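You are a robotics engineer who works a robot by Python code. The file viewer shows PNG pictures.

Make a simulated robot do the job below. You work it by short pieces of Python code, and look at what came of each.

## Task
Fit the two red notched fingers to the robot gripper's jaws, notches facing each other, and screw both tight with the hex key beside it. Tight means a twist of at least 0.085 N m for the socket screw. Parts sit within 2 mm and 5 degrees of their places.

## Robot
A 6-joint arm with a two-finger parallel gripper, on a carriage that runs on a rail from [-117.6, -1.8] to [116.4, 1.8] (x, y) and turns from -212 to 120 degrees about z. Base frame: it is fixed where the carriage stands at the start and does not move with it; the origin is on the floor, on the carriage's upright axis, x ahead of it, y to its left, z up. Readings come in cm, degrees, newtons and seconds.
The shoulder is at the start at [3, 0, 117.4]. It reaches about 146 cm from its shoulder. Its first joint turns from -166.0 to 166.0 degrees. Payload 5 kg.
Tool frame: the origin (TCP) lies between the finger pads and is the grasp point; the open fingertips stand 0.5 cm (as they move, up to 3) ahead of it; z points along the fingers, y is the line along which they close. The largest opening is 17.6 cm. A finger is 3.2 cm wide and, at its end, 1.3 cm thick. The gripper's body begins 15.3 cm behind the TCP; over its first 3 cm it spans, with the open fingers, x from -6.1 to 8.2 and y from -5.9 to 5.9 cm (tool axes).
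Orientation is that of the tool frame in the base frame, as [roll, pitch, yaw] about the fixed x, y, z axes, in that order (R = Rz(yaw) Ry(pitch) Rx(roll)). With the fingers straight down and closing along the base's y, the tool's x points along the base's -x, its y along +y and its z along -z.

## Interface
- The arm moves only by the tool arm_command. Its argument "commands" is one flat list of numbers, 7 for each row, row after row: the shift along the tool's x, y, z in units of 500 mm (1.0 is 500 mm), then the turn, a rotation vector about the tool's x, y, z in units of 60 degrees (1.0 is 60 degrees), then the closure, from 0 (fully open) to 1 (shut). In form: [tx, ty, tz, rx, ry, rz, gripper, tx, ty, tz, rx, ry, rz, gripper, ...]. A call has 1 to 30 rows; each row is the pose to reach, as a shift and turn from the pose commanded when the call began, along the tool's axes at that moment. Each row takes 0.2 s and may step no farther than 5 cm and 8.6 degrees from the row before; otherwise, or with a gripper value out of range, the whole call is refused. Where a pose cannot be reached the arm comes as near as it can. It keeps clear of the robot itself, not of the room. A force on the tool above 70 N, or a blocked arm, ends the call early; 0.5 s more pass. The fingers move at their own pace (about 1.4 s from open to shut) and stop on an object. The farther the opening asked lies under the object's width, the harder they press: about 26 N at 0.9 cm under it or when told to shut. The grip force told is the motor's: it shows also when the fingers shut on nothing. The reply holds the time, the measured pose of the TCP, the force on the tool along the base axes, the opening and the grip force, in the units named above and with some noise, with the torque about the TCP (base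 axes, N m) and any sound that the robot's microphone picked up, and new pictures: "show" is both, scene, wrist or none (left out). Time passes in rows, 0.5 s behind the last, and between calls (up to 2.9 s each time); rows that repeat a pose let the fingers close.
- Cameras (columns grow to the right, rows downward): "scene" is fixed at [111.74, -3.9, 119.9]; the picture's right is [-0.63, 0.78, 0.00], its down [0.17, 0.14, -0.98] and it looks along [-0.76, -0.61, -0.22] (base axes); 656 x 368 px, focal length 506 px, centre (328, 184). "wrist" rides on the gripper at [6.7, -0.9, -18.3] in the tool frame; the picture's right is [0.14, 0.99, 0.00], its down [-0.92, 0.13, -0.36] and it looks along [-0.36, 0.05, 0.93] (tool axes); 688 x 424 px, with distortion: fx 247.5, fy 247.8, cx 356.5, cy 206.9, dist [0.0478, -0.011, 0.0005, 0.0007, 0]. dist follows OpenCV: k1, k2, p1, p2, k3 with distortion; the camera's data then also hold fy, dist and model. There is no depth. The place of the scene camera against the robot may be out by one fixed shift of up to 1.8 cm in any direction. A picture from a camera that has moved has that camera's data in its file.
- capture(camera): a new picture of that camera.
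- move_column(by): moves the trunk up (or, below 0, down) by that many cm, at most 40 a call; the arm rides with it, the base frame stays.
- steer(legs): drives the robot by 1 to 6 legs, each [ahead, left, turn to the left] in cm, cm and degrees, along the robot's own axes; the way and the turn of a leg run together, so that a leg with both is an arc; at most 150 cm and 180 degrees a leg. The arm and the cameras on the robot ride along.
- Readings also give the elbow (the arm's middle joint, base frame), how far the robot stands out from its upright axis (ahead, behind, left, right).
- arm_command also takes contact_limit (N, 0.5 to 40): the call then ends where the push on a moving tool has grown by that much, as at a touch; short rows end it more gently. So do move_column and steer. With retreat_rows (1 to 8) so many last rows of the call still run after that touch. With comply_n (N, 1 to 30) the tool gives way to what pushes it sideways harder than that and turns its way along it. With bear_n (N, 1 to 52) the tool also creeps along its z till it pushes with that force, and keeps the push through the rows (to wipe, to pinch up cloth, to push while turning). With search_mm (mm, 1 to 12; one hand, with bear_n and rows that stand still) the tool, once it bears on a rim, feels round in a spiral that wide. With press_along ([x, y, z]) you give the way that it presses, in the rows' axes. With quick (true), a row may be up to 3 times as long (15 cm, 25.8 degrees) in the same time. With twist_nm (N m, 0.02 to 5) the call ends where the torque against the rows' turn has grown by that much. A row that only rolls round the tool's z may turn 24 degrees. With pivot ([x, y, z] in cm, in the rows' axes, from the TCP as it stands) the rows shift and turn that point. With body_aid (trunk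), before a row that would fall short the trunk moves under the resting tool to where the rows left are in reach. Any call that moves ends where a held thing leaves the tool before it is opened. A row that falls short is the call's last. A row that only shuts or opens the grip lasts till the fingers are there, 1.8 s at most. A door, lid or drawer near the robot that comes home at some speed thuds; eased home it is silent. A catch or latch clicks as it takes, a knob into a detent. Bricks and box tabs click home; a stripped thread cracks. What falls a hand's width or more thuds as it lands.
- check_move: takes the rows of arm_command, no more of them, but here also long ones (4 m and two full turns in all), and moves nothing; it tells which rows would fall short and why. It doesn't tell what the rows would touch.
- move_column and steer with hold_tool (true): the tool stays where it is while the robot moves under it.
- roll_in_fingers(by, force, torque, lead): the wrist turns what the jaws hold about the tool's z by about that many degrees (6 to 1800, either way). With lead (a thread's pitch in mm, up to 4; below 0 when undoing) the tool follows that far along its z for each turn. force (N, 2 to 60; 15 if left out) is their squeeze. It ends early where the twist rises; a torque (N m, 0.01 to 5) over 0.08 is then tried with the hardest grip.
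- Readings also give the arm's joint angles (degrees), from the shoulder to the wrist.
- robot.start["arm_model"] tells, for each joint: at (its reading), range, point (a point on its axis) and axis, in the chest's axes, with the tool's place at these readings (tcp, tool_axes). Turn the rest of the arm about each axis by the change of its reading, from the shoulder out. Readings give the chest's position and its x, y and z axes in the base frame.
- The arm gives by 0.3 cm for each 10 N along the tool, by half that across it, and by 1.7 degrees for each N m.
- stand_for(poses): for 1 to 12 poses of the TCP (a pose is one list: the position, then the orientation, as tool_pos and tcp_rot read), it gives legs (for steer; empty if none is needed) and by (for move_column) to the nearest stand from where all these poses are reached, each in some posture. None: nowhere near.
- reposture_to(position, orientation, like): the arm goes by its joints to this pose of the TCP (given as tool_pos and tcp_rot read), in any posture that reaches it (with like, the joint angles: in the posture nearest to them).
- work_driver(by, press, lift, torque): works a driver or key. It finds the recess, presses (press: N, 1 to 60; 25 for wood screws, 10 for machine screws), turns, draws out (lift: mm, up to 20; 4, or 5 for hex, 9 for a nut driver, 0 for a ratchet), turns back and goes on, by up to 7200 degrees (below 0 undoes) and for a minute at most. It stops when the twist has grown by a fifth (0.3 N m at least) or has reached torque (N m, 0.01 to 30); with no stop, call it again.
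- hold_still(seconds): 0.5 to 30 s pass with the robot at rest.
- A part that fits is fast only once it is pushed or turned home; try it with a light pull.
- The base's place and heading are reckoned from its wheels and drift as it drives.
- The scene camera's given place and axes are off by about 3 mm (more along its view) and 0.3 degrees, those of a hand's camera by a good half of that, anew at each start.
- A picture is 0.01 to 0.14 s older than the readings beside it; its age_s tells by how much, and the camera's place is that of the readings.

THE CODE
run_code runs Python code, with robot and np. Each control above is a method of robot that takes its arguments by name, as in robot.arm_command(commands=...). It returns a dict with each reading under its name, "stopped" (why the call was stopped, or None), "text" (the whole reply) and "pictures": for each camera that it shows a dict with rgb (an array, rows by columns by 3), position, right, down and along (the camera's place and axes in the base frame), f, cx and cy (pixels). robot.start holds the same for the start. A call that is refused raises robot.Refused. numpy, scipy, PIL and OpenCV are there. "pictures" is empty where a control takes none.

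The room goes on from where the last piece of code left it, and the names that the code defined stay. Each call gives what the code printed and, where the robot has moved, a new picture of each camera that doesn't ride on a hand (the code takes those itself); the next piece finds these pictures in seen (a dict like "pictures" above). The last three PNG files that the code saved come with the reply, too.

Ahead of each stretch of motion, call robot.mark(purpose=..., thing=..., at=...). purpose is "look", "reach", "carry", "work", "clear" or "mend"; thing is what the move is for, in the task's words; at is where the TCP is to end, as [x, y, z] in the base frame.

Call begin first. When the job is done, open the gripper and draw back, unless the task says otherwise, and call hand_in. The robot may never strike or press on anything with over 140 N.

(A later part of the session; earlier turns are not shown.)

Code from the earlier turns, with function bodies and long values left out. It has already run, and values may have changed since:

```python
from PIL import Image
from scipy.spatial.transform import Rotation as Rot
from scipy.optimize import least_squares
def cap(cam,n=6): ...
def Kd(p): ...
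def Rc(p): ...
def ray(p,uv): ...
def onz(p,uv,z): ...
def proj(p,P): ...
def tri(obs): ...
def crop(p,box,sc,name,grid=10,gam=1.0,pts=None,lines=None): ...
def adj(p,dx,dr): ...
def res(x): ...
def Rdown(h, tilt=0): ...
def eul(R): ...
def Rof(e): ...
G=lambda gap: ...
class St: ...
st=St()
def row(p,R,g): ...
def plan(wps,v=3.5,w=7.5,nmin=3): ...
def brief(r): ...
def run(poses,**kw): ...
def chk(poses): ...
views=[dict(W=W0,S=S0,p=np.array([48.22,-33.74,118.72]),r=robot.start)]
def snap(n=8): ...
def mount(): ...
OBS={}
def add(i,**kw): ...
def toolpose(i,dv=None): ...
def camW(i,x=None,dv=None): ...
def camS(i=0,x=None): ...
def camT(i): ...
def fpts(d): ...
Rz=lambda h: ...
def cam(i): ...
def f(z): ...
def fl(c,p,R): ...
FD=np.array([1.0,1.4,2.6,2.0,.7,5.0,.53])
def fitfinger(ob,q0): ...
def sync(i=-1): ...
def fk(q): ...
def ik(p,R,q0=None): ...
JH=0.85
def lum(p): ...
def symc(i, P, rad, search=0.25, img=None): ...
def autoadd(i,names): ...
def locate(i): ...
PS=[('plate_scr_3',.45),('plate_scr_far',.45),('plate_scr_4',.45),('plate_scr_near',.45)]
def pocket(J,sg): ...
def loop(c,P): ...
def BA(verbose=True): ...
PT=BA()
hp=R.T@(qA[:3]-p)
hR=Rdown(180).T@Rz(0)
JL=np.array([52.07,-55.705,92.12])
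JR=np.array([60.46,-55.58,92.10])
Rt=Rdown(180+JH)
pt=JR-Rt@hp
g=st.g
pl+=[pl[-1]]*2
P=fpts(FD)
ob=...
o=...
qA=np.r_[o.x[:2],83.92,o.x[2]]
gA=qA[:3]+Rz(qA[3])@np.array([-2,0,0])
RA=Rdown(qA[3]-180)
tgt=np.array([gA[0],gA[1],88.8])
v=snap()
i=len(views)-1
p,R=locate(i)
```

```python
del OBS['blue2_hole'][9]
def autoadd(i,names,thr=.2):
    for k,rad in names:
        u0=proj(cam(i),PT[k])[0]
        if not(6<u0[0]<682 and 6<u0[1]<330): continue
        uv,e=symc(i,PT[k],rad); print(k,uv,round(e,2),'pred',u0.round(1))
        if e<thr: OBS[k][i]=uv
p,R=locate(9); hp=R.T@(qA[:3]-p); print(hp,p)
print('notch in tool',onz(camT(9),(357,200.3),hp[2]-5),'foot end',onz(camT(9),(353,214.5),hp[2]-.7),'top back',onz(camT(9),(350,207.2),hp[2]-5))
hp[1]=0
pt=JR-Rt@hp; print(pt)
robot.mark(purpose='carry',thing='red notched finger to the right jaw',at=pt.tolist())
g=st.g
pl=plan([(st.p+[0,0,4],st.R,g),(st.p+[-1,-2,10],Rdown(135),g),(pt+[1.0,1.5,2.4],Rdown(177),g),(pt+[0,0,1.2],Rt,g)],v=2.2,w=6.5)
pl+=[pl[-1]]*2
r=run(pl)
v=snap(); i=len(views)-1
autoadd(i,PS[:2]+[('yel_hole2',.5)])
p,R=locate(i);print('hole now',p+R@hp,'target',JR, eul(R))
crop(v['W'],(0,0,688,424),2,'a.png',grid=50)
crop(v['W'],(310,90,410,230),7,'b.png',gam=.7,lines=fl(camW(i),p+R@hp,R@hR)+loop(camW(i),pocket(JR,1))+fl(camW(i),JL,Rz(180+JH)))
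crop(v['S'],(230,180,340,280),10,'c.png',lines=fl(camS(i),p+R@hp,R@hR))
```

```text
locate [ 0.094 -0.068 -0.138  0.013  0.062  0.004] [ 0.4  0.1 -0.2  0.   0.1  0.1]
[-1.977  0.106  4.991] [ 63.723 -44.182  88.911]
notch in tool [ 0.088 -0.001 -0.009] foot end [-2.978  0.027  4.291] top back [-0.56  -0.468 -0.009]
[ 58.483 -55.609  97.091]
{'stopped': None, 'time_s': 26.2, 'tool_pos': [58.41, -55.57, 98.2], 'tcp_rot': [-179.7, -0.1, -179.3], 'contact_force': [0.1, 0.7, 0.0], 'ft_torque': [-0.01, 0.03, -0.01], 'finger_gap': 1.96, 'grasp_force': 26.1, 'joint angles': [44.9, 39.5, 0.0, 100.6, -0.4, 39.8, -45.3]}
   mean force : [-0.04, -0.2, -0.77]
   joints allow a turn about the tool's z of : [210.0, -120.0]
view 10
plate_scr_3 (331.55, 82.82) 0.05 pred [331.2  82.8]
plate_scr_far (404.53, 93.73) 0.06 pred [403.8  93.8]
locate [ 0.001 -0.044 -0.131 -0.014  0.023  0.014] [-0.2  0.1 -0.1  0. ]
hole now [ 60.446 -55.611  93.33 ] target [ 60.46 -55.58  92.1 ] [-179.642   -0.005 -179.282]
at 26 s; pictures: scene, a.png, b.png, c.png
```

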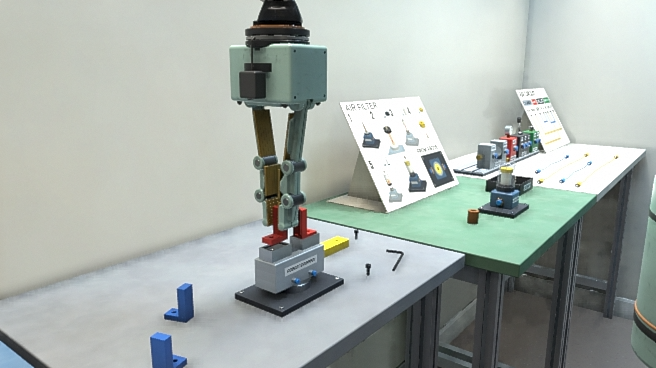

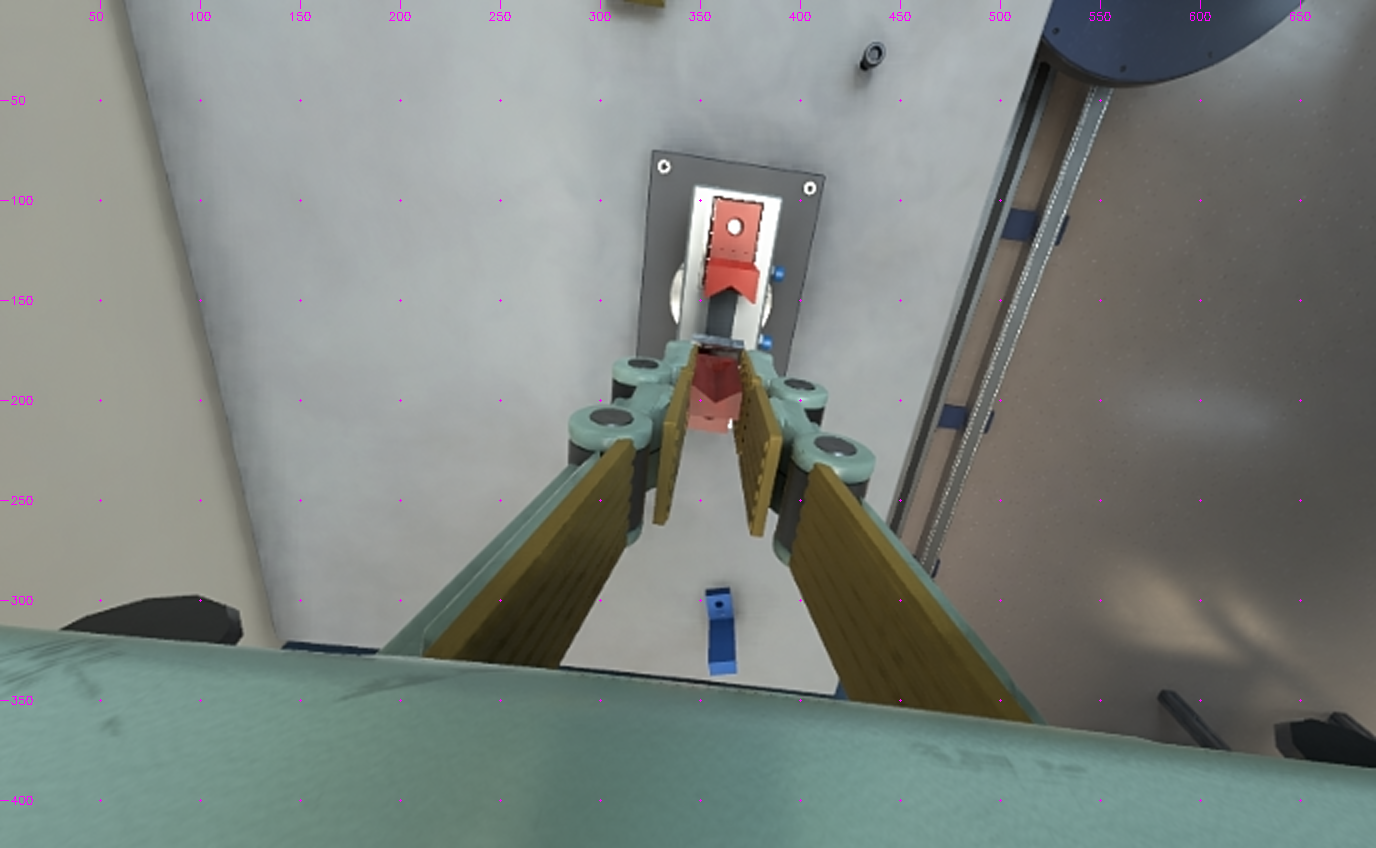

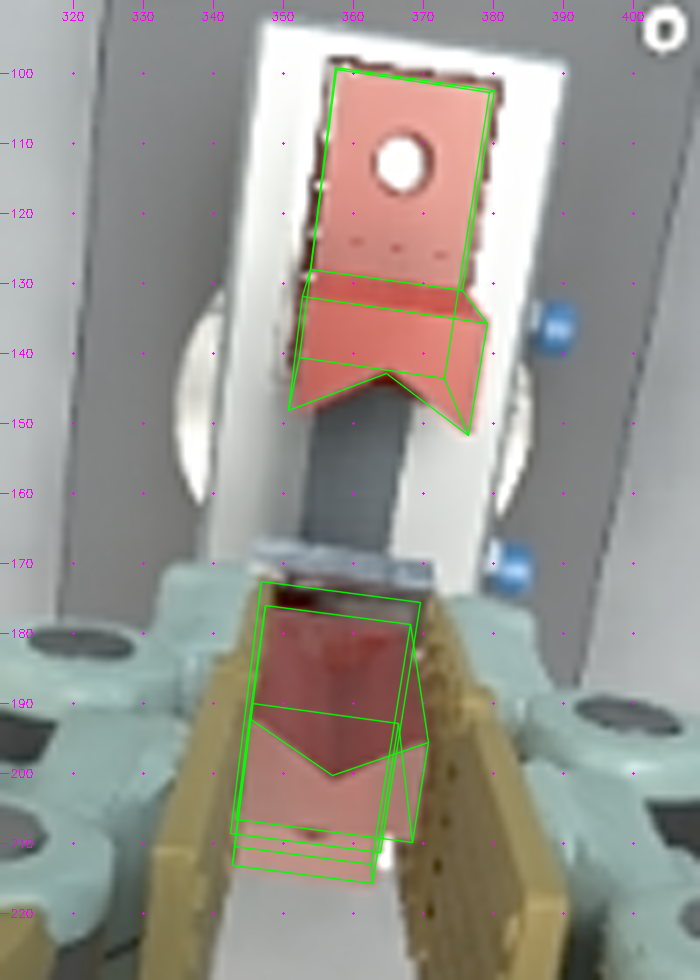

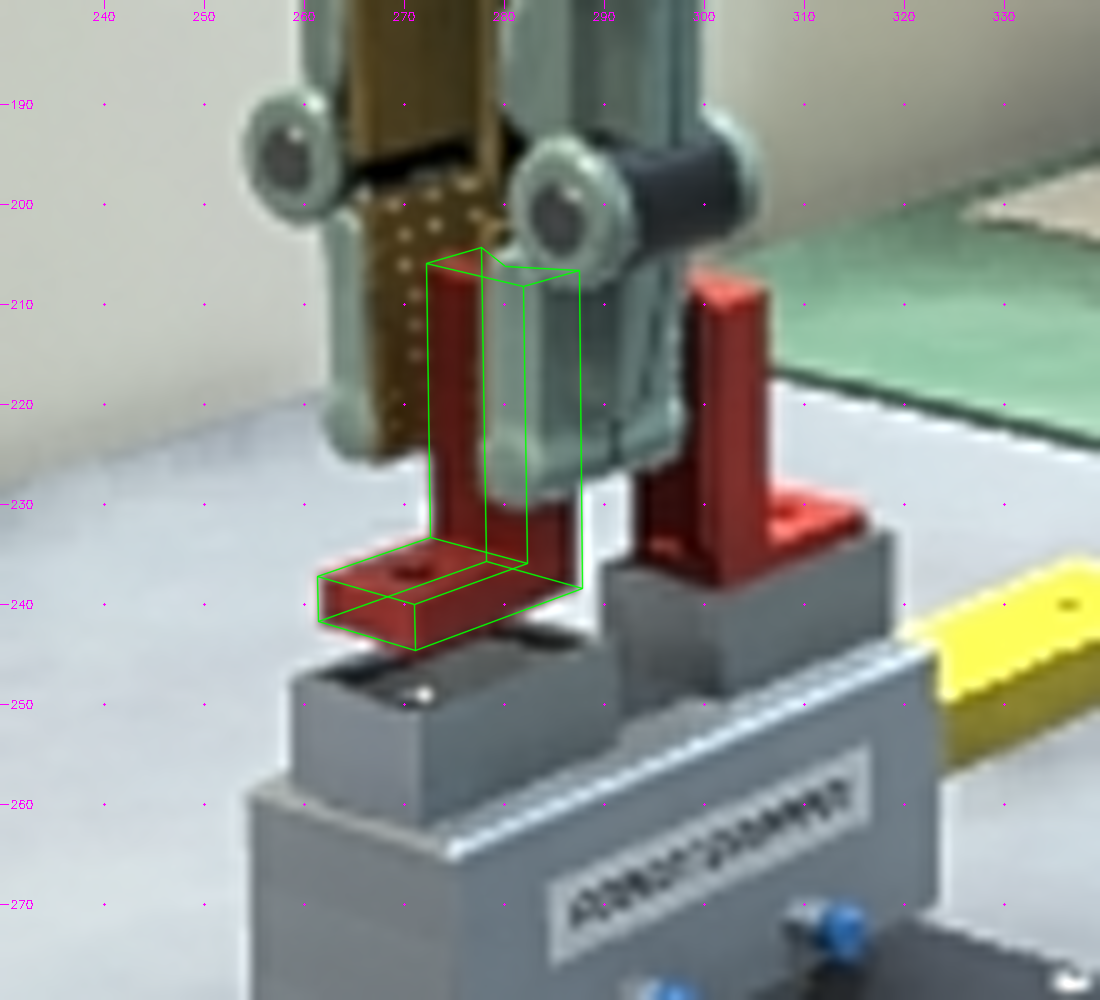

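```python
autoadd(10,[('footL',.5),('screwA_head',.42),('blue2_hole',.5)])
print('footL',onz(camW(10),OBS['footL'][10],92.82))
p0=st.p+[.01,.02,0]
r=run([(p0+[0,0,-d],st.R,st.g) for d in (.3,.6,.8,1.0,1.15,1.3,1.42,1.5,1.5)],contact_limit=8)
v=snap(); i=len(views)-1
autoadd(i,PS[:2]+[('footL',.5),('screwA_head',.42),('blue2_hole',.5)])
p,R=locate(i); print('hole now',p+R@hp,'target',JR, eul(R),p,p0)
crop(v['W'],(310,90,410,230),7,'b.png',gam=.7)
crop(v['S'],(230,180,340,280),10,'c.png',lines=fl(camS(i),JR,Rz(JH)))
```

```text
footL (366.62, 112.9) 0.05 pred [367.  113.1]
screwA_head (439.37, 25.64) 0.38 pred [436.9  26.2]
blue2_hole (359.13, 301.83) 0.02 pred [359.6 301.9]
footL [ 52.063 -55.745  92.82 ]
{'stopped': None, 'time_s': 28.2, 'tool_pos': [58.58, -55.6, 97.17], 'tcp_rot': [-179.7, -0.1, -179.3], 'contact_force': [-1.2, 0.6, 4.4], 'ft_torque': [0.02, 0.03, 0.01], 'finger_gap': 1.96, 'grasp_force': 25.6, 'joint angles': [44.9, 40.3, 0.0, 100.8, -0.5, 38.9, -45.2]}
   joints allow a turn about the tool's z of : [210.0, -120.0]
view 11
plate_scr_3 (329.89, 81.67) 0.04 pred [329.2  82.8]
plate_scr_far (406.05, 92.87) 0.06 pred [405.  94.]
footL (366.52, 112.95) 0.05 pred [366.3 114.3]
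screwA_head (441.58, 19.75) 0.33 pred [438.9  23.4]
blue2_hole (358.98, 307.62) 0.03 pred [359.4 308.3]
locate [ 0.113 -0.008  0.027 -0.072 -0.021  0.134] [-0.5  0.1  0.4 -0.1 -0.2 -0.1  0.4 -0. ]
hole now [ 60.461 -55.56   92.121] target [ 60.46 -55.58  92.1 ] [-179.73    -0.093 -179.322] [ 58.492 -55.56   97.115] [ 58.493 -55.589  98.291]
at 28 s; pictures: scene, b.png, c.png
```

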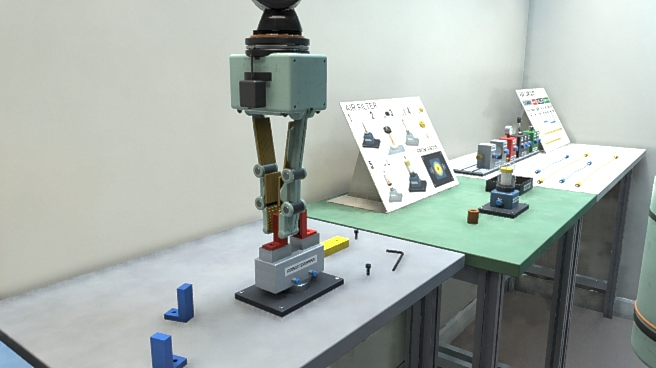

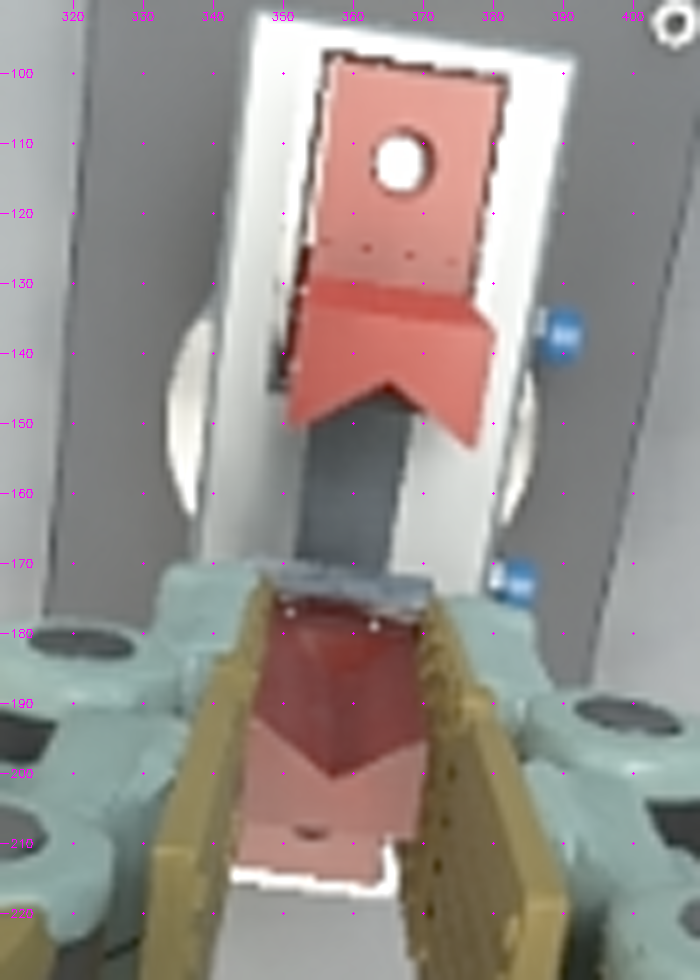

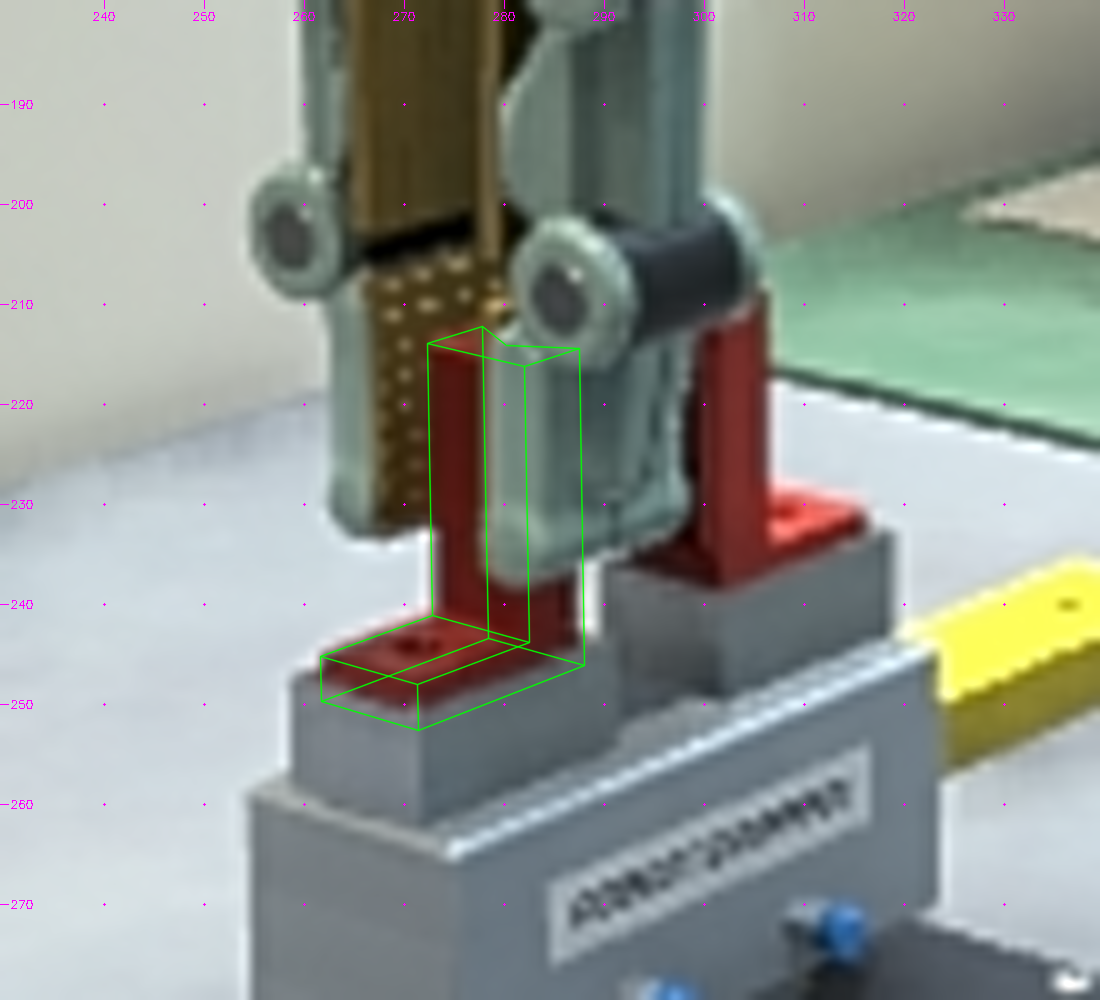

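```python
robot.mark(purpose='clear',thing='red notched finger on the right jaw',at=(st.p+[0,0,4.8]).tolist())
r=run([(st.p+[0,0,.25],st.R,G(3.2))])
sA=PT['screwA_head'].copy(); gp=sA-Rt@np.array([.8,0,2.2]); print(gp)
robot.mark(purpose='reach',thing='near socket screw',at=gp.tolist())
g=G(3.2)
pl=plan([(st.p+[0,0,4.2],st.R,g),((53,-52,101.8),Rt,g),((gp[0]+1,gp[1],96),Rt,G(2.6)),(gp+[0,0,2.2],Rt,G(2.4))],v=3)
pl+=[pl[-1]]*2
r=run(pl)
v=snap(); i=len(views)-1
LM=PS+[('footL',.5),('yel_hole',.5),('yel_hole2',.5)]
autoadd(i,LM)
p,R=locate(i); print(p,eul(R),st.p)
def circ(C,r,R=np.eye(3),n=20): return [np.array(C)+R@np.array([r*np.cos(a),r*np.sin(a),0]) for a in np.linspace(0,2*np.pi,n,endpoint=False)]
crop(v['W'],(0,0,688,424),2,'a.png',grid=50)
crop(v['W'],(330,150,390,210),15,'b.png',gam=.7,lines=loop(camW(i),circ(sA,.47)))
crop(v['S'],(250,190,410,300),8,'c.png')
```

```text
{'stopped': None, 'time_s': 28.9, 'tool_pos': [58.59, -55.6, 97.16], 'tcp_rot': [-179.7, -0.1, -179.3], 'contact_force': [0.1, -0.9, 0.2], 'ft_torque': [-0.01, 0.01, -0.01], 'finger_gap': 3.22, 'grasp_force': 0.1, 'joint angles': [44.9, 40.2, 0.0, 100.8, -0.5, 38.9, -45.2]}
   joints allow a turn about the tool's z of : [210.0, -120.0]
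[ 43.904 -49.831  88.039]
{'stopped': None, 'time_s': 31.8, 'tool_pos': [43.7, -49.85, 90.17], 'tcp_rot': [179.8, -0.1, -179.2], 'contact_force': [0.3, -1.3, 0.5], 'ft_torque': [-0.01, -0.01, 0.0], 'finger_gap': 2.49, 'grasp_force': 0.0, 'joint angles': [50.7, 38.0, 0.0, 121.2, 0.0, 21.0, -51.5]}
   mean force : [0.06, -0.24, -0.17]
   joints allow a turn about the tool's z of : [220.0, -120.0]
view 12
plate_scr_3 (251.57, 223.33) 0.09 pred [250.5 223.1]
plate_scr_far (327.87, 232.35) 0.41 pred [331.3 232.7]
plate_scr_4 (249.82, 322.21) 0.17 pred [251.7 321.4]
plate_scr_near (322.27, 327.15) 0.18 pred [320.3 328.2]
footL (269.0, 302.07) 0.28 pred [265.8 299.9]
yel_hole (216.08, 64.18) 0.07 pred [215.8  65. ]
yel_hole2 (220.56, 122.31) 0.05 pred [219.8 122.5]
locate [ 0.048 -0.089 -0.065  0.111  0.005  0.024] [-1.4  1.3  0.2  0.1  2.2 -0.5 -0.6 -0.2 -0.4 -0.3]
[ 43.717 -49.823  90.313] [ 179.807   -0.065 -179.091] [ 43.904 -49.831  90.239]
at 32 s; pictures: scene, a.png, b.png, c.png
```

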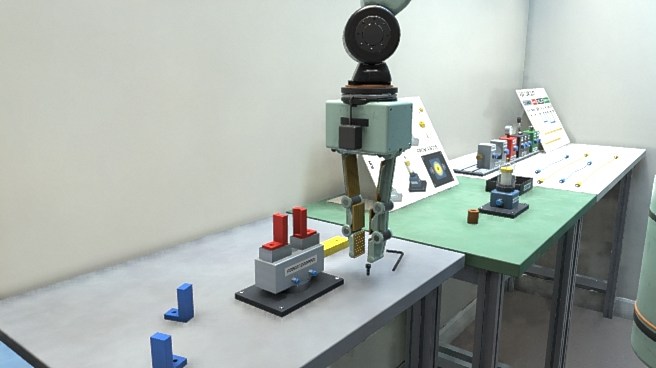

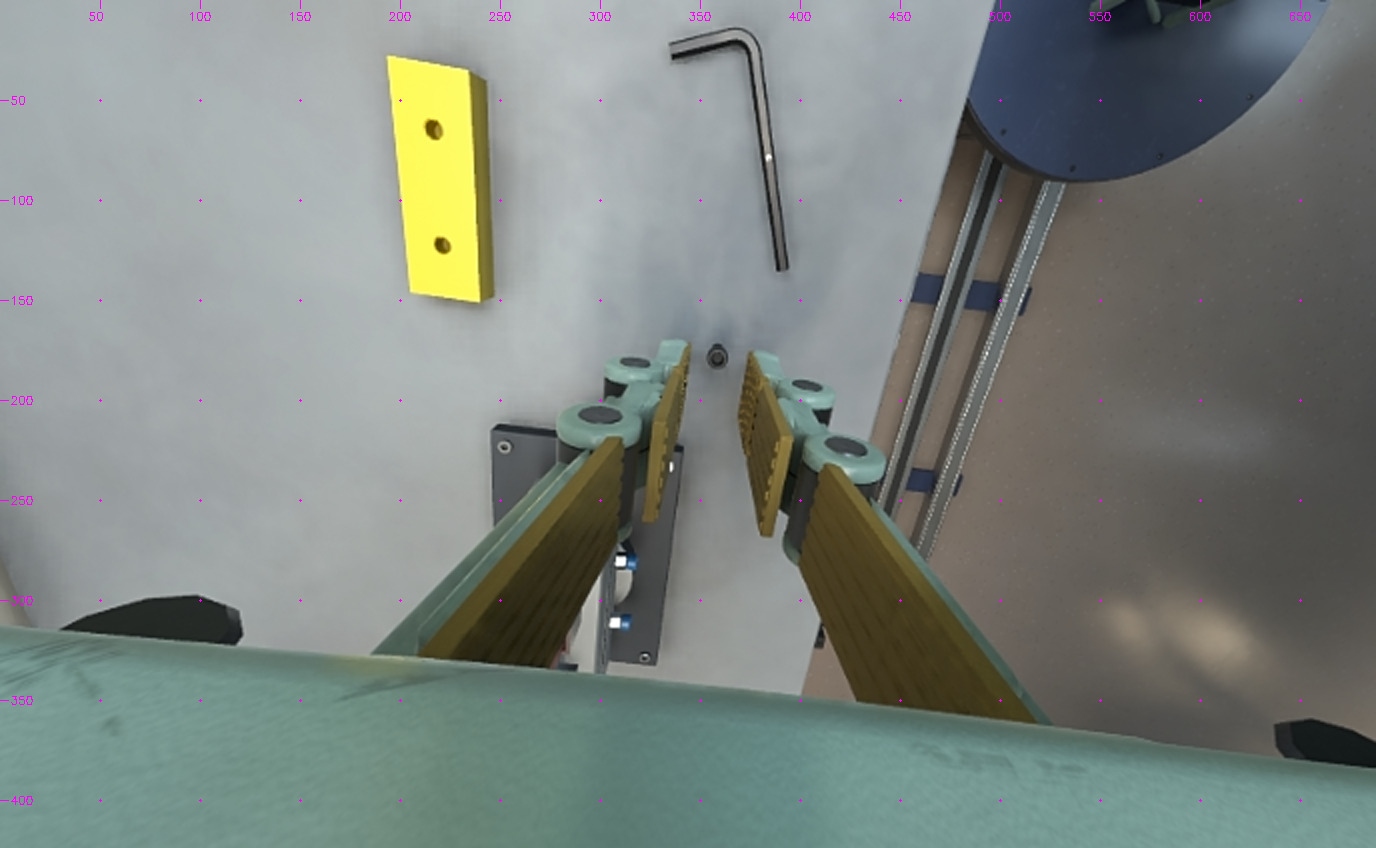

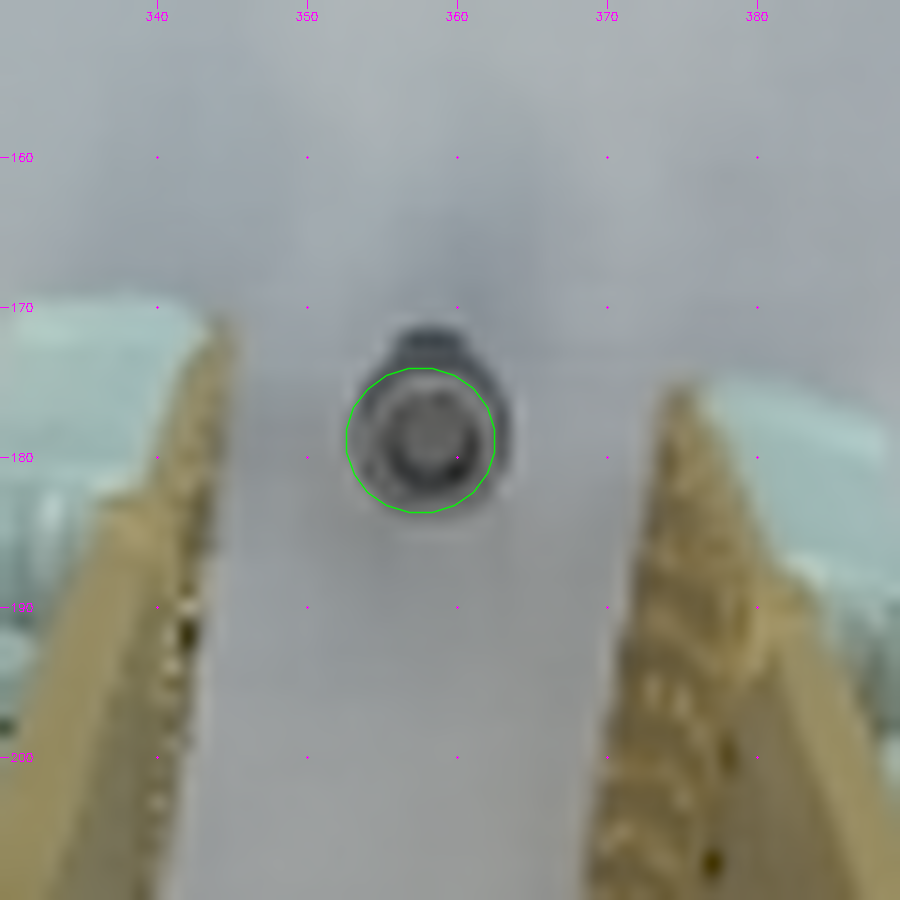

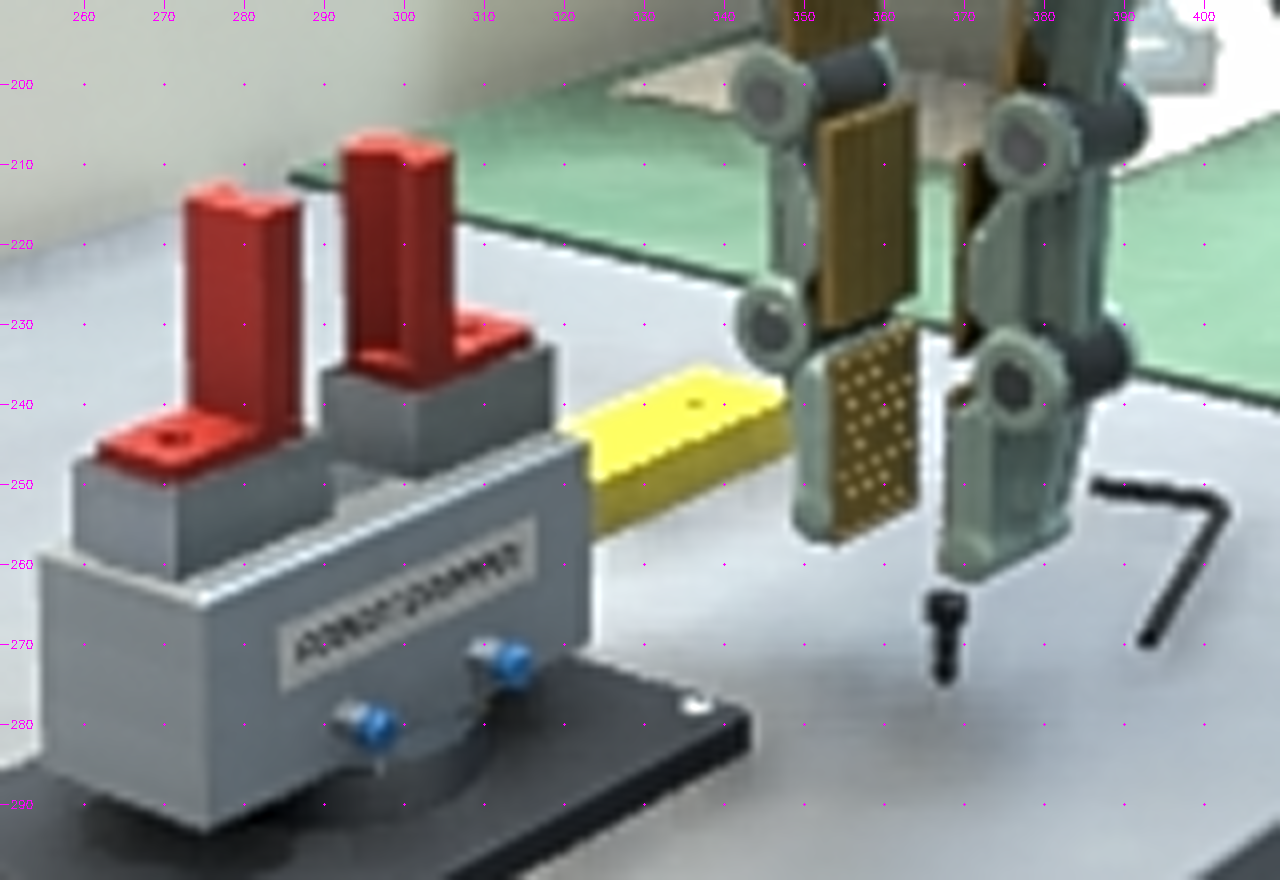

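```python
del OBS['plate_scr_4'][12]
add(12,screwA_head=(358.3,179.0))
p,R=locate(12); print(p,eul(R),st.p)
X=onz(camW(12),(358.3,179.0),85.8); print(X,R.T@(X-p))
W=views[12]['W']
crop(W,(320,5,420,145),7,'a.png')
crop(W,(185,20,265,160),7,'b.png',lines=loop(camW(12),circ(PT['yel_hole'],.33))+loop(camW(12),circ(PT['yel_hole2'],.33)))
def scl(c,top,R=np.eye(3),L=1.8,hh=.6): return loop(c,circ(top,.5,R))+loop(c,circ(top-R[:,2]*hh,.5,R))+loop(c,circ(top-R[:,2]*L,.28,R))
a=crop(views[6]['W'],(140,168,175,193),20,None,grid=0,gam=.6,lines=scl(camW(6),PT['screwA_head']))
b=crop(views[6]['W'],(20,244,55,269),20,None,grid=0,gam=.6,lines=scl(camW(6),PT['screwB_head']))
Image.fromarray(np.hstack([a,b])).save('c.png')
```

```text
locate [ 0.064 -0.127 -0.068  0.066 -0.151 -0.144] [-0.6  0.8 -0.3 -0.3  0.3  0.2  0.1 -0.3 -0.  -0.1]
[ 43.733 -49.861  90.31 ] [ 179.854    0.09  -179.259] [ 43.904 -49.831  90.239]
[ 43.14  -49.808  85.8  ] [0.599 0.049 4.509]
at 32 s; pictures: a.png, b.png, c.png
```

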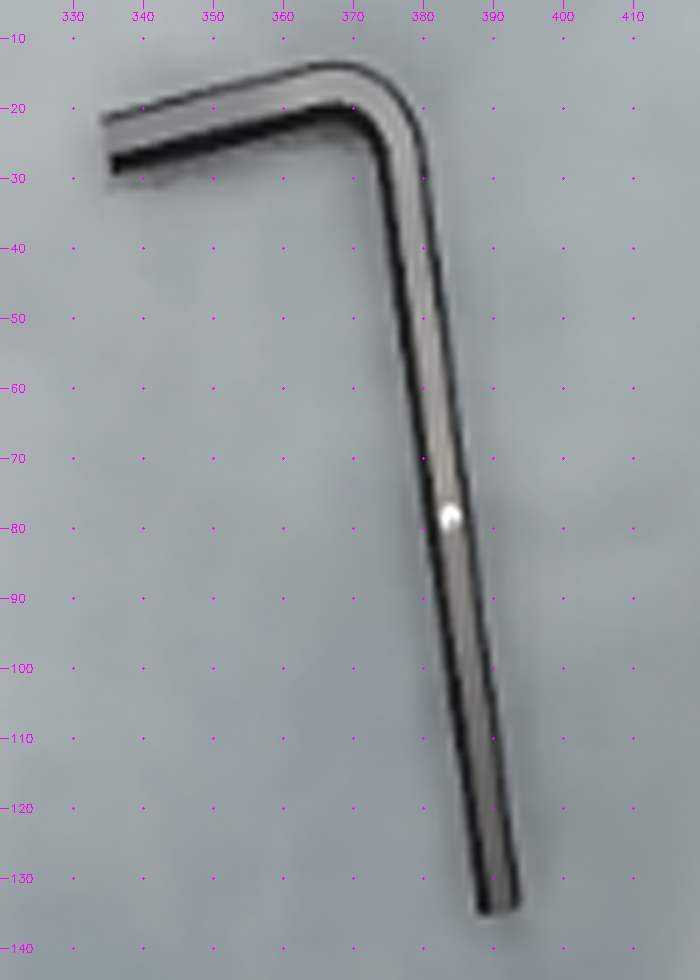

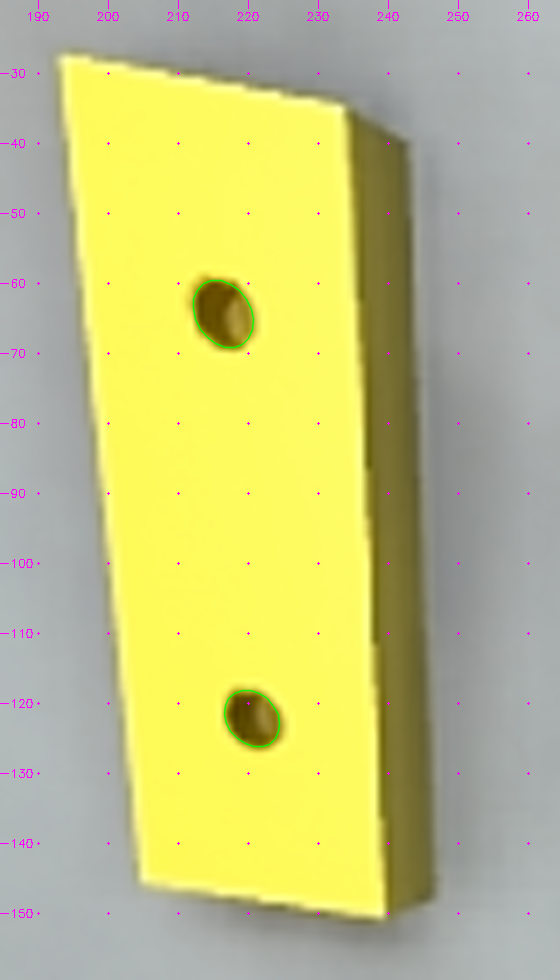

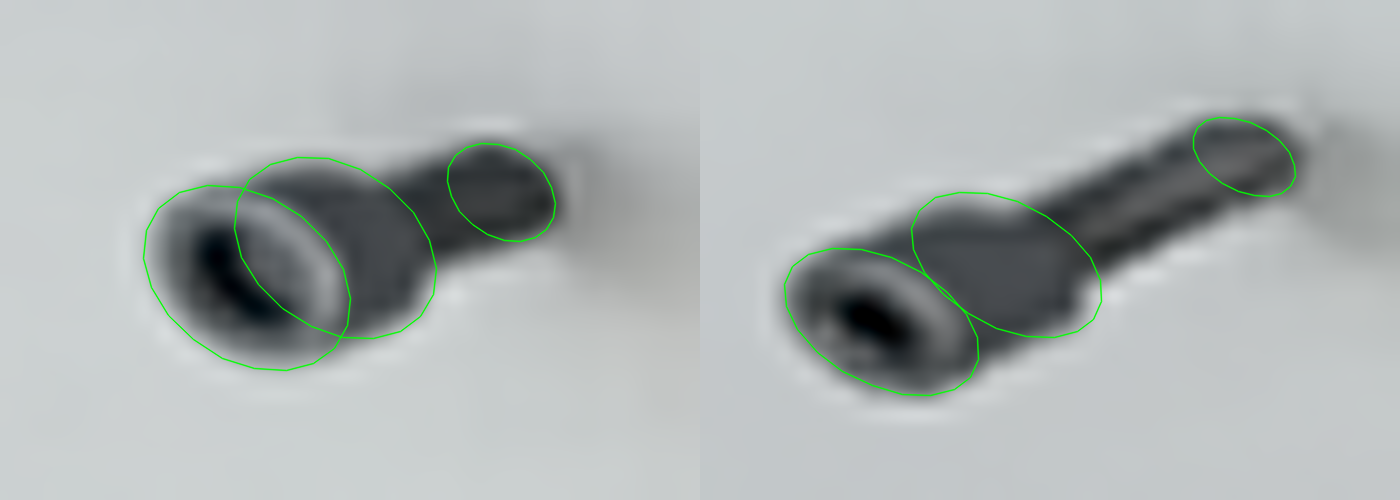

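```python
tgt=st.p+[.08,.05,-2.22]
r=run(plan([(tgt,Rt,G(1.6))],v=1.0)+[(tgt,Rt,G(1.6)),(tgt,Rt,G(1.25)),(tgt,Rt,1.0)])
v=snap(); i=len(views)-1
autoadd(i,[PS[0],('yel_hole',.5),('yel_hole2',.5)])
p,R=locate(i); print(p,eul(R),st.p)
def scl(c,top,R=np.eye(3),L=1.87,hh=.55): return loop(c,circ(top,.47,R))+loop(c,circ(top-R[:,2]*hh,.47,R))+loop(c,circ(top-R[:,2]*L,.27,R))
crop(v['W'],(330,150,390,210),15,'b.png',gam=.6,lines=scl(camW(i),X))
crop(v['S'],(335,235,405,290),15,'c.png',gam=.7)
```

```text
{'stopped': None, 'time_s': 33.8, 'tool_pos': [43.95, -49.77, 88.04], 'tcp_rot': [179.7, -0.2, -179.2], 'contact_force': [-0.1, -0.8, -0.3], 'ft_torque': [-0.03, 0.0, -0.02], 'finger_gap': 0.97, 'grasp_force': 25.7, 'joint angles': [50.6, 39.9, 0.0, 121.2, 0.0, 19.1, -51.3]}
   mean force : [0.28, -0.12, 0.88]
   joints allow a turn about the tool's z of : [220.0, -120.0]
view 13
plate_scr_3 (241.69, 231.81) 0.2 pred [241.5 232.1]
yel_hole (198.94, 55.78) 0.04 pred [199.  57.]
yel_hole2 (205.0, 121.17) 0.04 pred [205.  121.7]
locate [ 0.054 -0.019 -0.021  0.051  0.016  0.02 ] [ 0.   0.2 -0.2 -0.1 -0.  -0.2]
[ 43.925 -49.824  88.05 ] [ 179.776   -0.143 -179.257] [ 43.984 -49.781  88.019]
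at 34 s; pictures: scene, b.png, c.png
```

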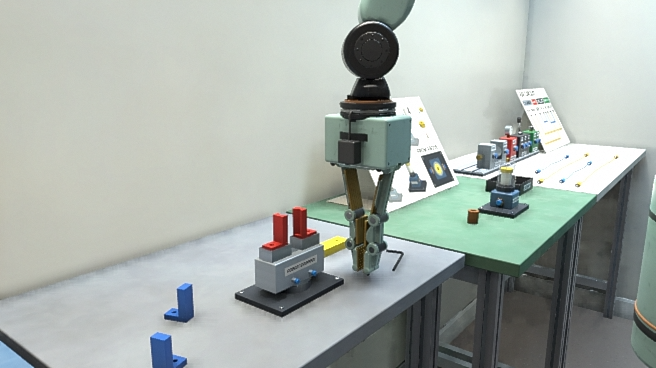

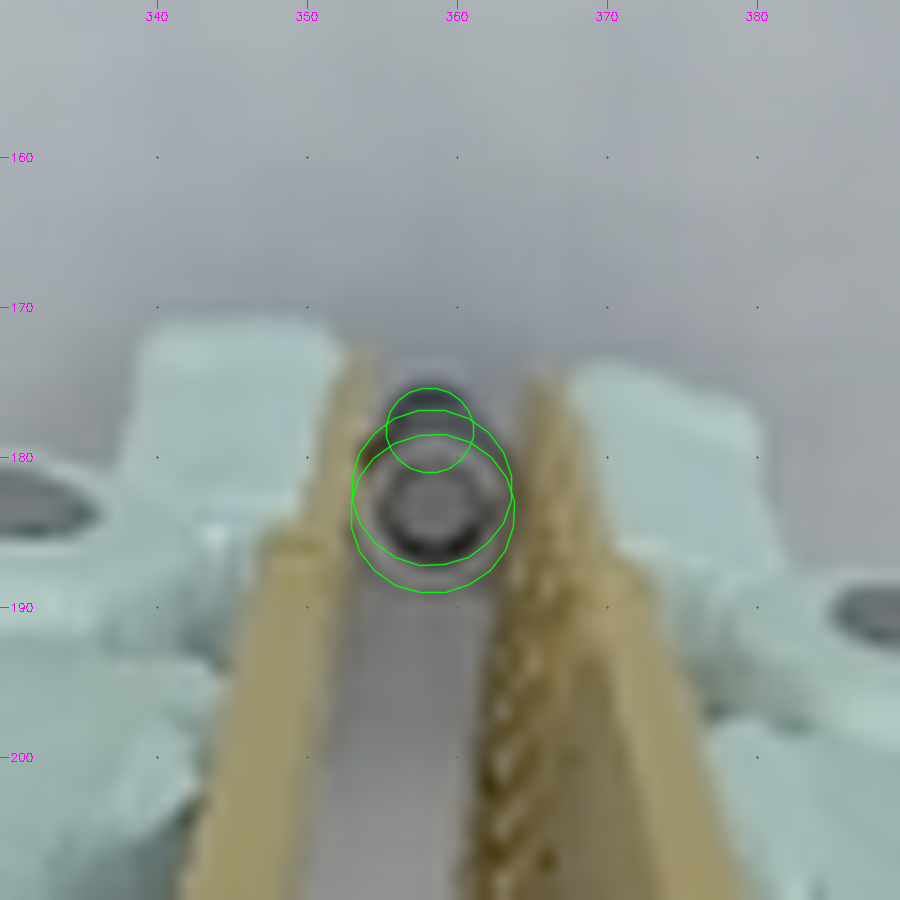

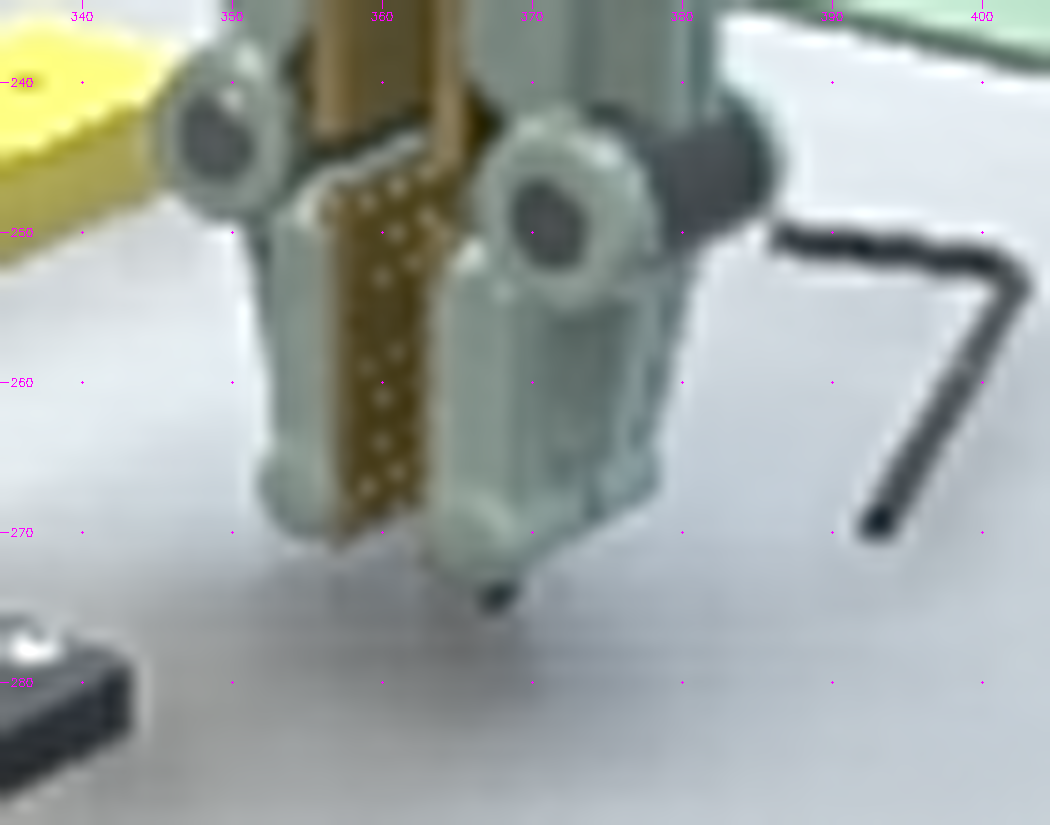

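```python
stp=R.T@(X-[0,0,1.87]-p); stp[0]+=.02; print(stp)
FR=JR+[0,0,.7]; pt=FR-Rt@stp; print(pt)
robot.mark(purpose='carry',thing='socket screw to the right finger',at=(pt-[0,0,.7]).tolist())
pl=plan([(st.p+[.3,0,7],Rt,1),((50,-52,102.3),Rt,1),((60,-55,102.6),Rt,1),(pt+[.8,0,3.3],Rt,1),(pt+[0.05,0,.6],Rt,1)],v=2.6)
pl+=[pl[-1]]*2
r=run(pl)
v=snap(); i=len(views)-1
PT['footL']=np.array([52.065,-55.735,92.82])
autoadd(i,PS[:2]+[('footL',.5)])
p,R=locate(i); print('tip',p+R@stp,'hole',FR,eul(R),st.p)
crop(v['W'],(0,0,688,424),2,'a.png',grid=50)
crop(v['W'],(330,140,390,200),15,'b.png',gam=.6,lines=scl(camW(i),p+R@(stp-[0,0,1.87]))+loop(camW(i),circ(FR,.35)))
crop(v['S'],(240,200,310,260),15,'c.png',gam=.7,pts=proj(camS(i),[p+R@stp,FR]))
```

```text
[0.794 0.009 4.122]
[ 61.254 -55.578  96.922]
{'stopped': None, 'time_s': 37.3, 'tool_pos': [61.25, -55.72, 97.42], 'tcp_rot': [179.8, -0.1, -179.2], 'contact_force': [-0.5, 1.0, 0.2], 'ft_torque': [0.01, -0.03, 0.01], 'finger_gap': 0.97, 'grasp_force': 25.2, 'joint angles': [43.8, 41.4, 0.0, 97.4, 0.1, 41.4, -44.6]}
   mean force : [-0.45, 0.0, -0.6]
   joints allow a turn about the tool's z of : [210.0, -120.0]
view 14
plate_scr_3 (333.72, 53.15) 0.07 pred [334.8  54. ]
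plate_scr_far (411.97, 65.43) 0.05 pred [412.2  66.2]
footL (373.46, 79.19) 0.26 pred [374.8  78.5]
locate [ 0.052  0.081 -0.117  0.035  0.029  0.033] [-0.2  0.   0.2 -0. ]
tip [ 60.402 -55.756  93.395] hole [ 60.46 -55.58  92.8 ] [ 179.824   -0.042 -179.283] [ 61.304 -55.578  97.522]
at 37 s; pictures: scene, a.png, b.png, c.png
```

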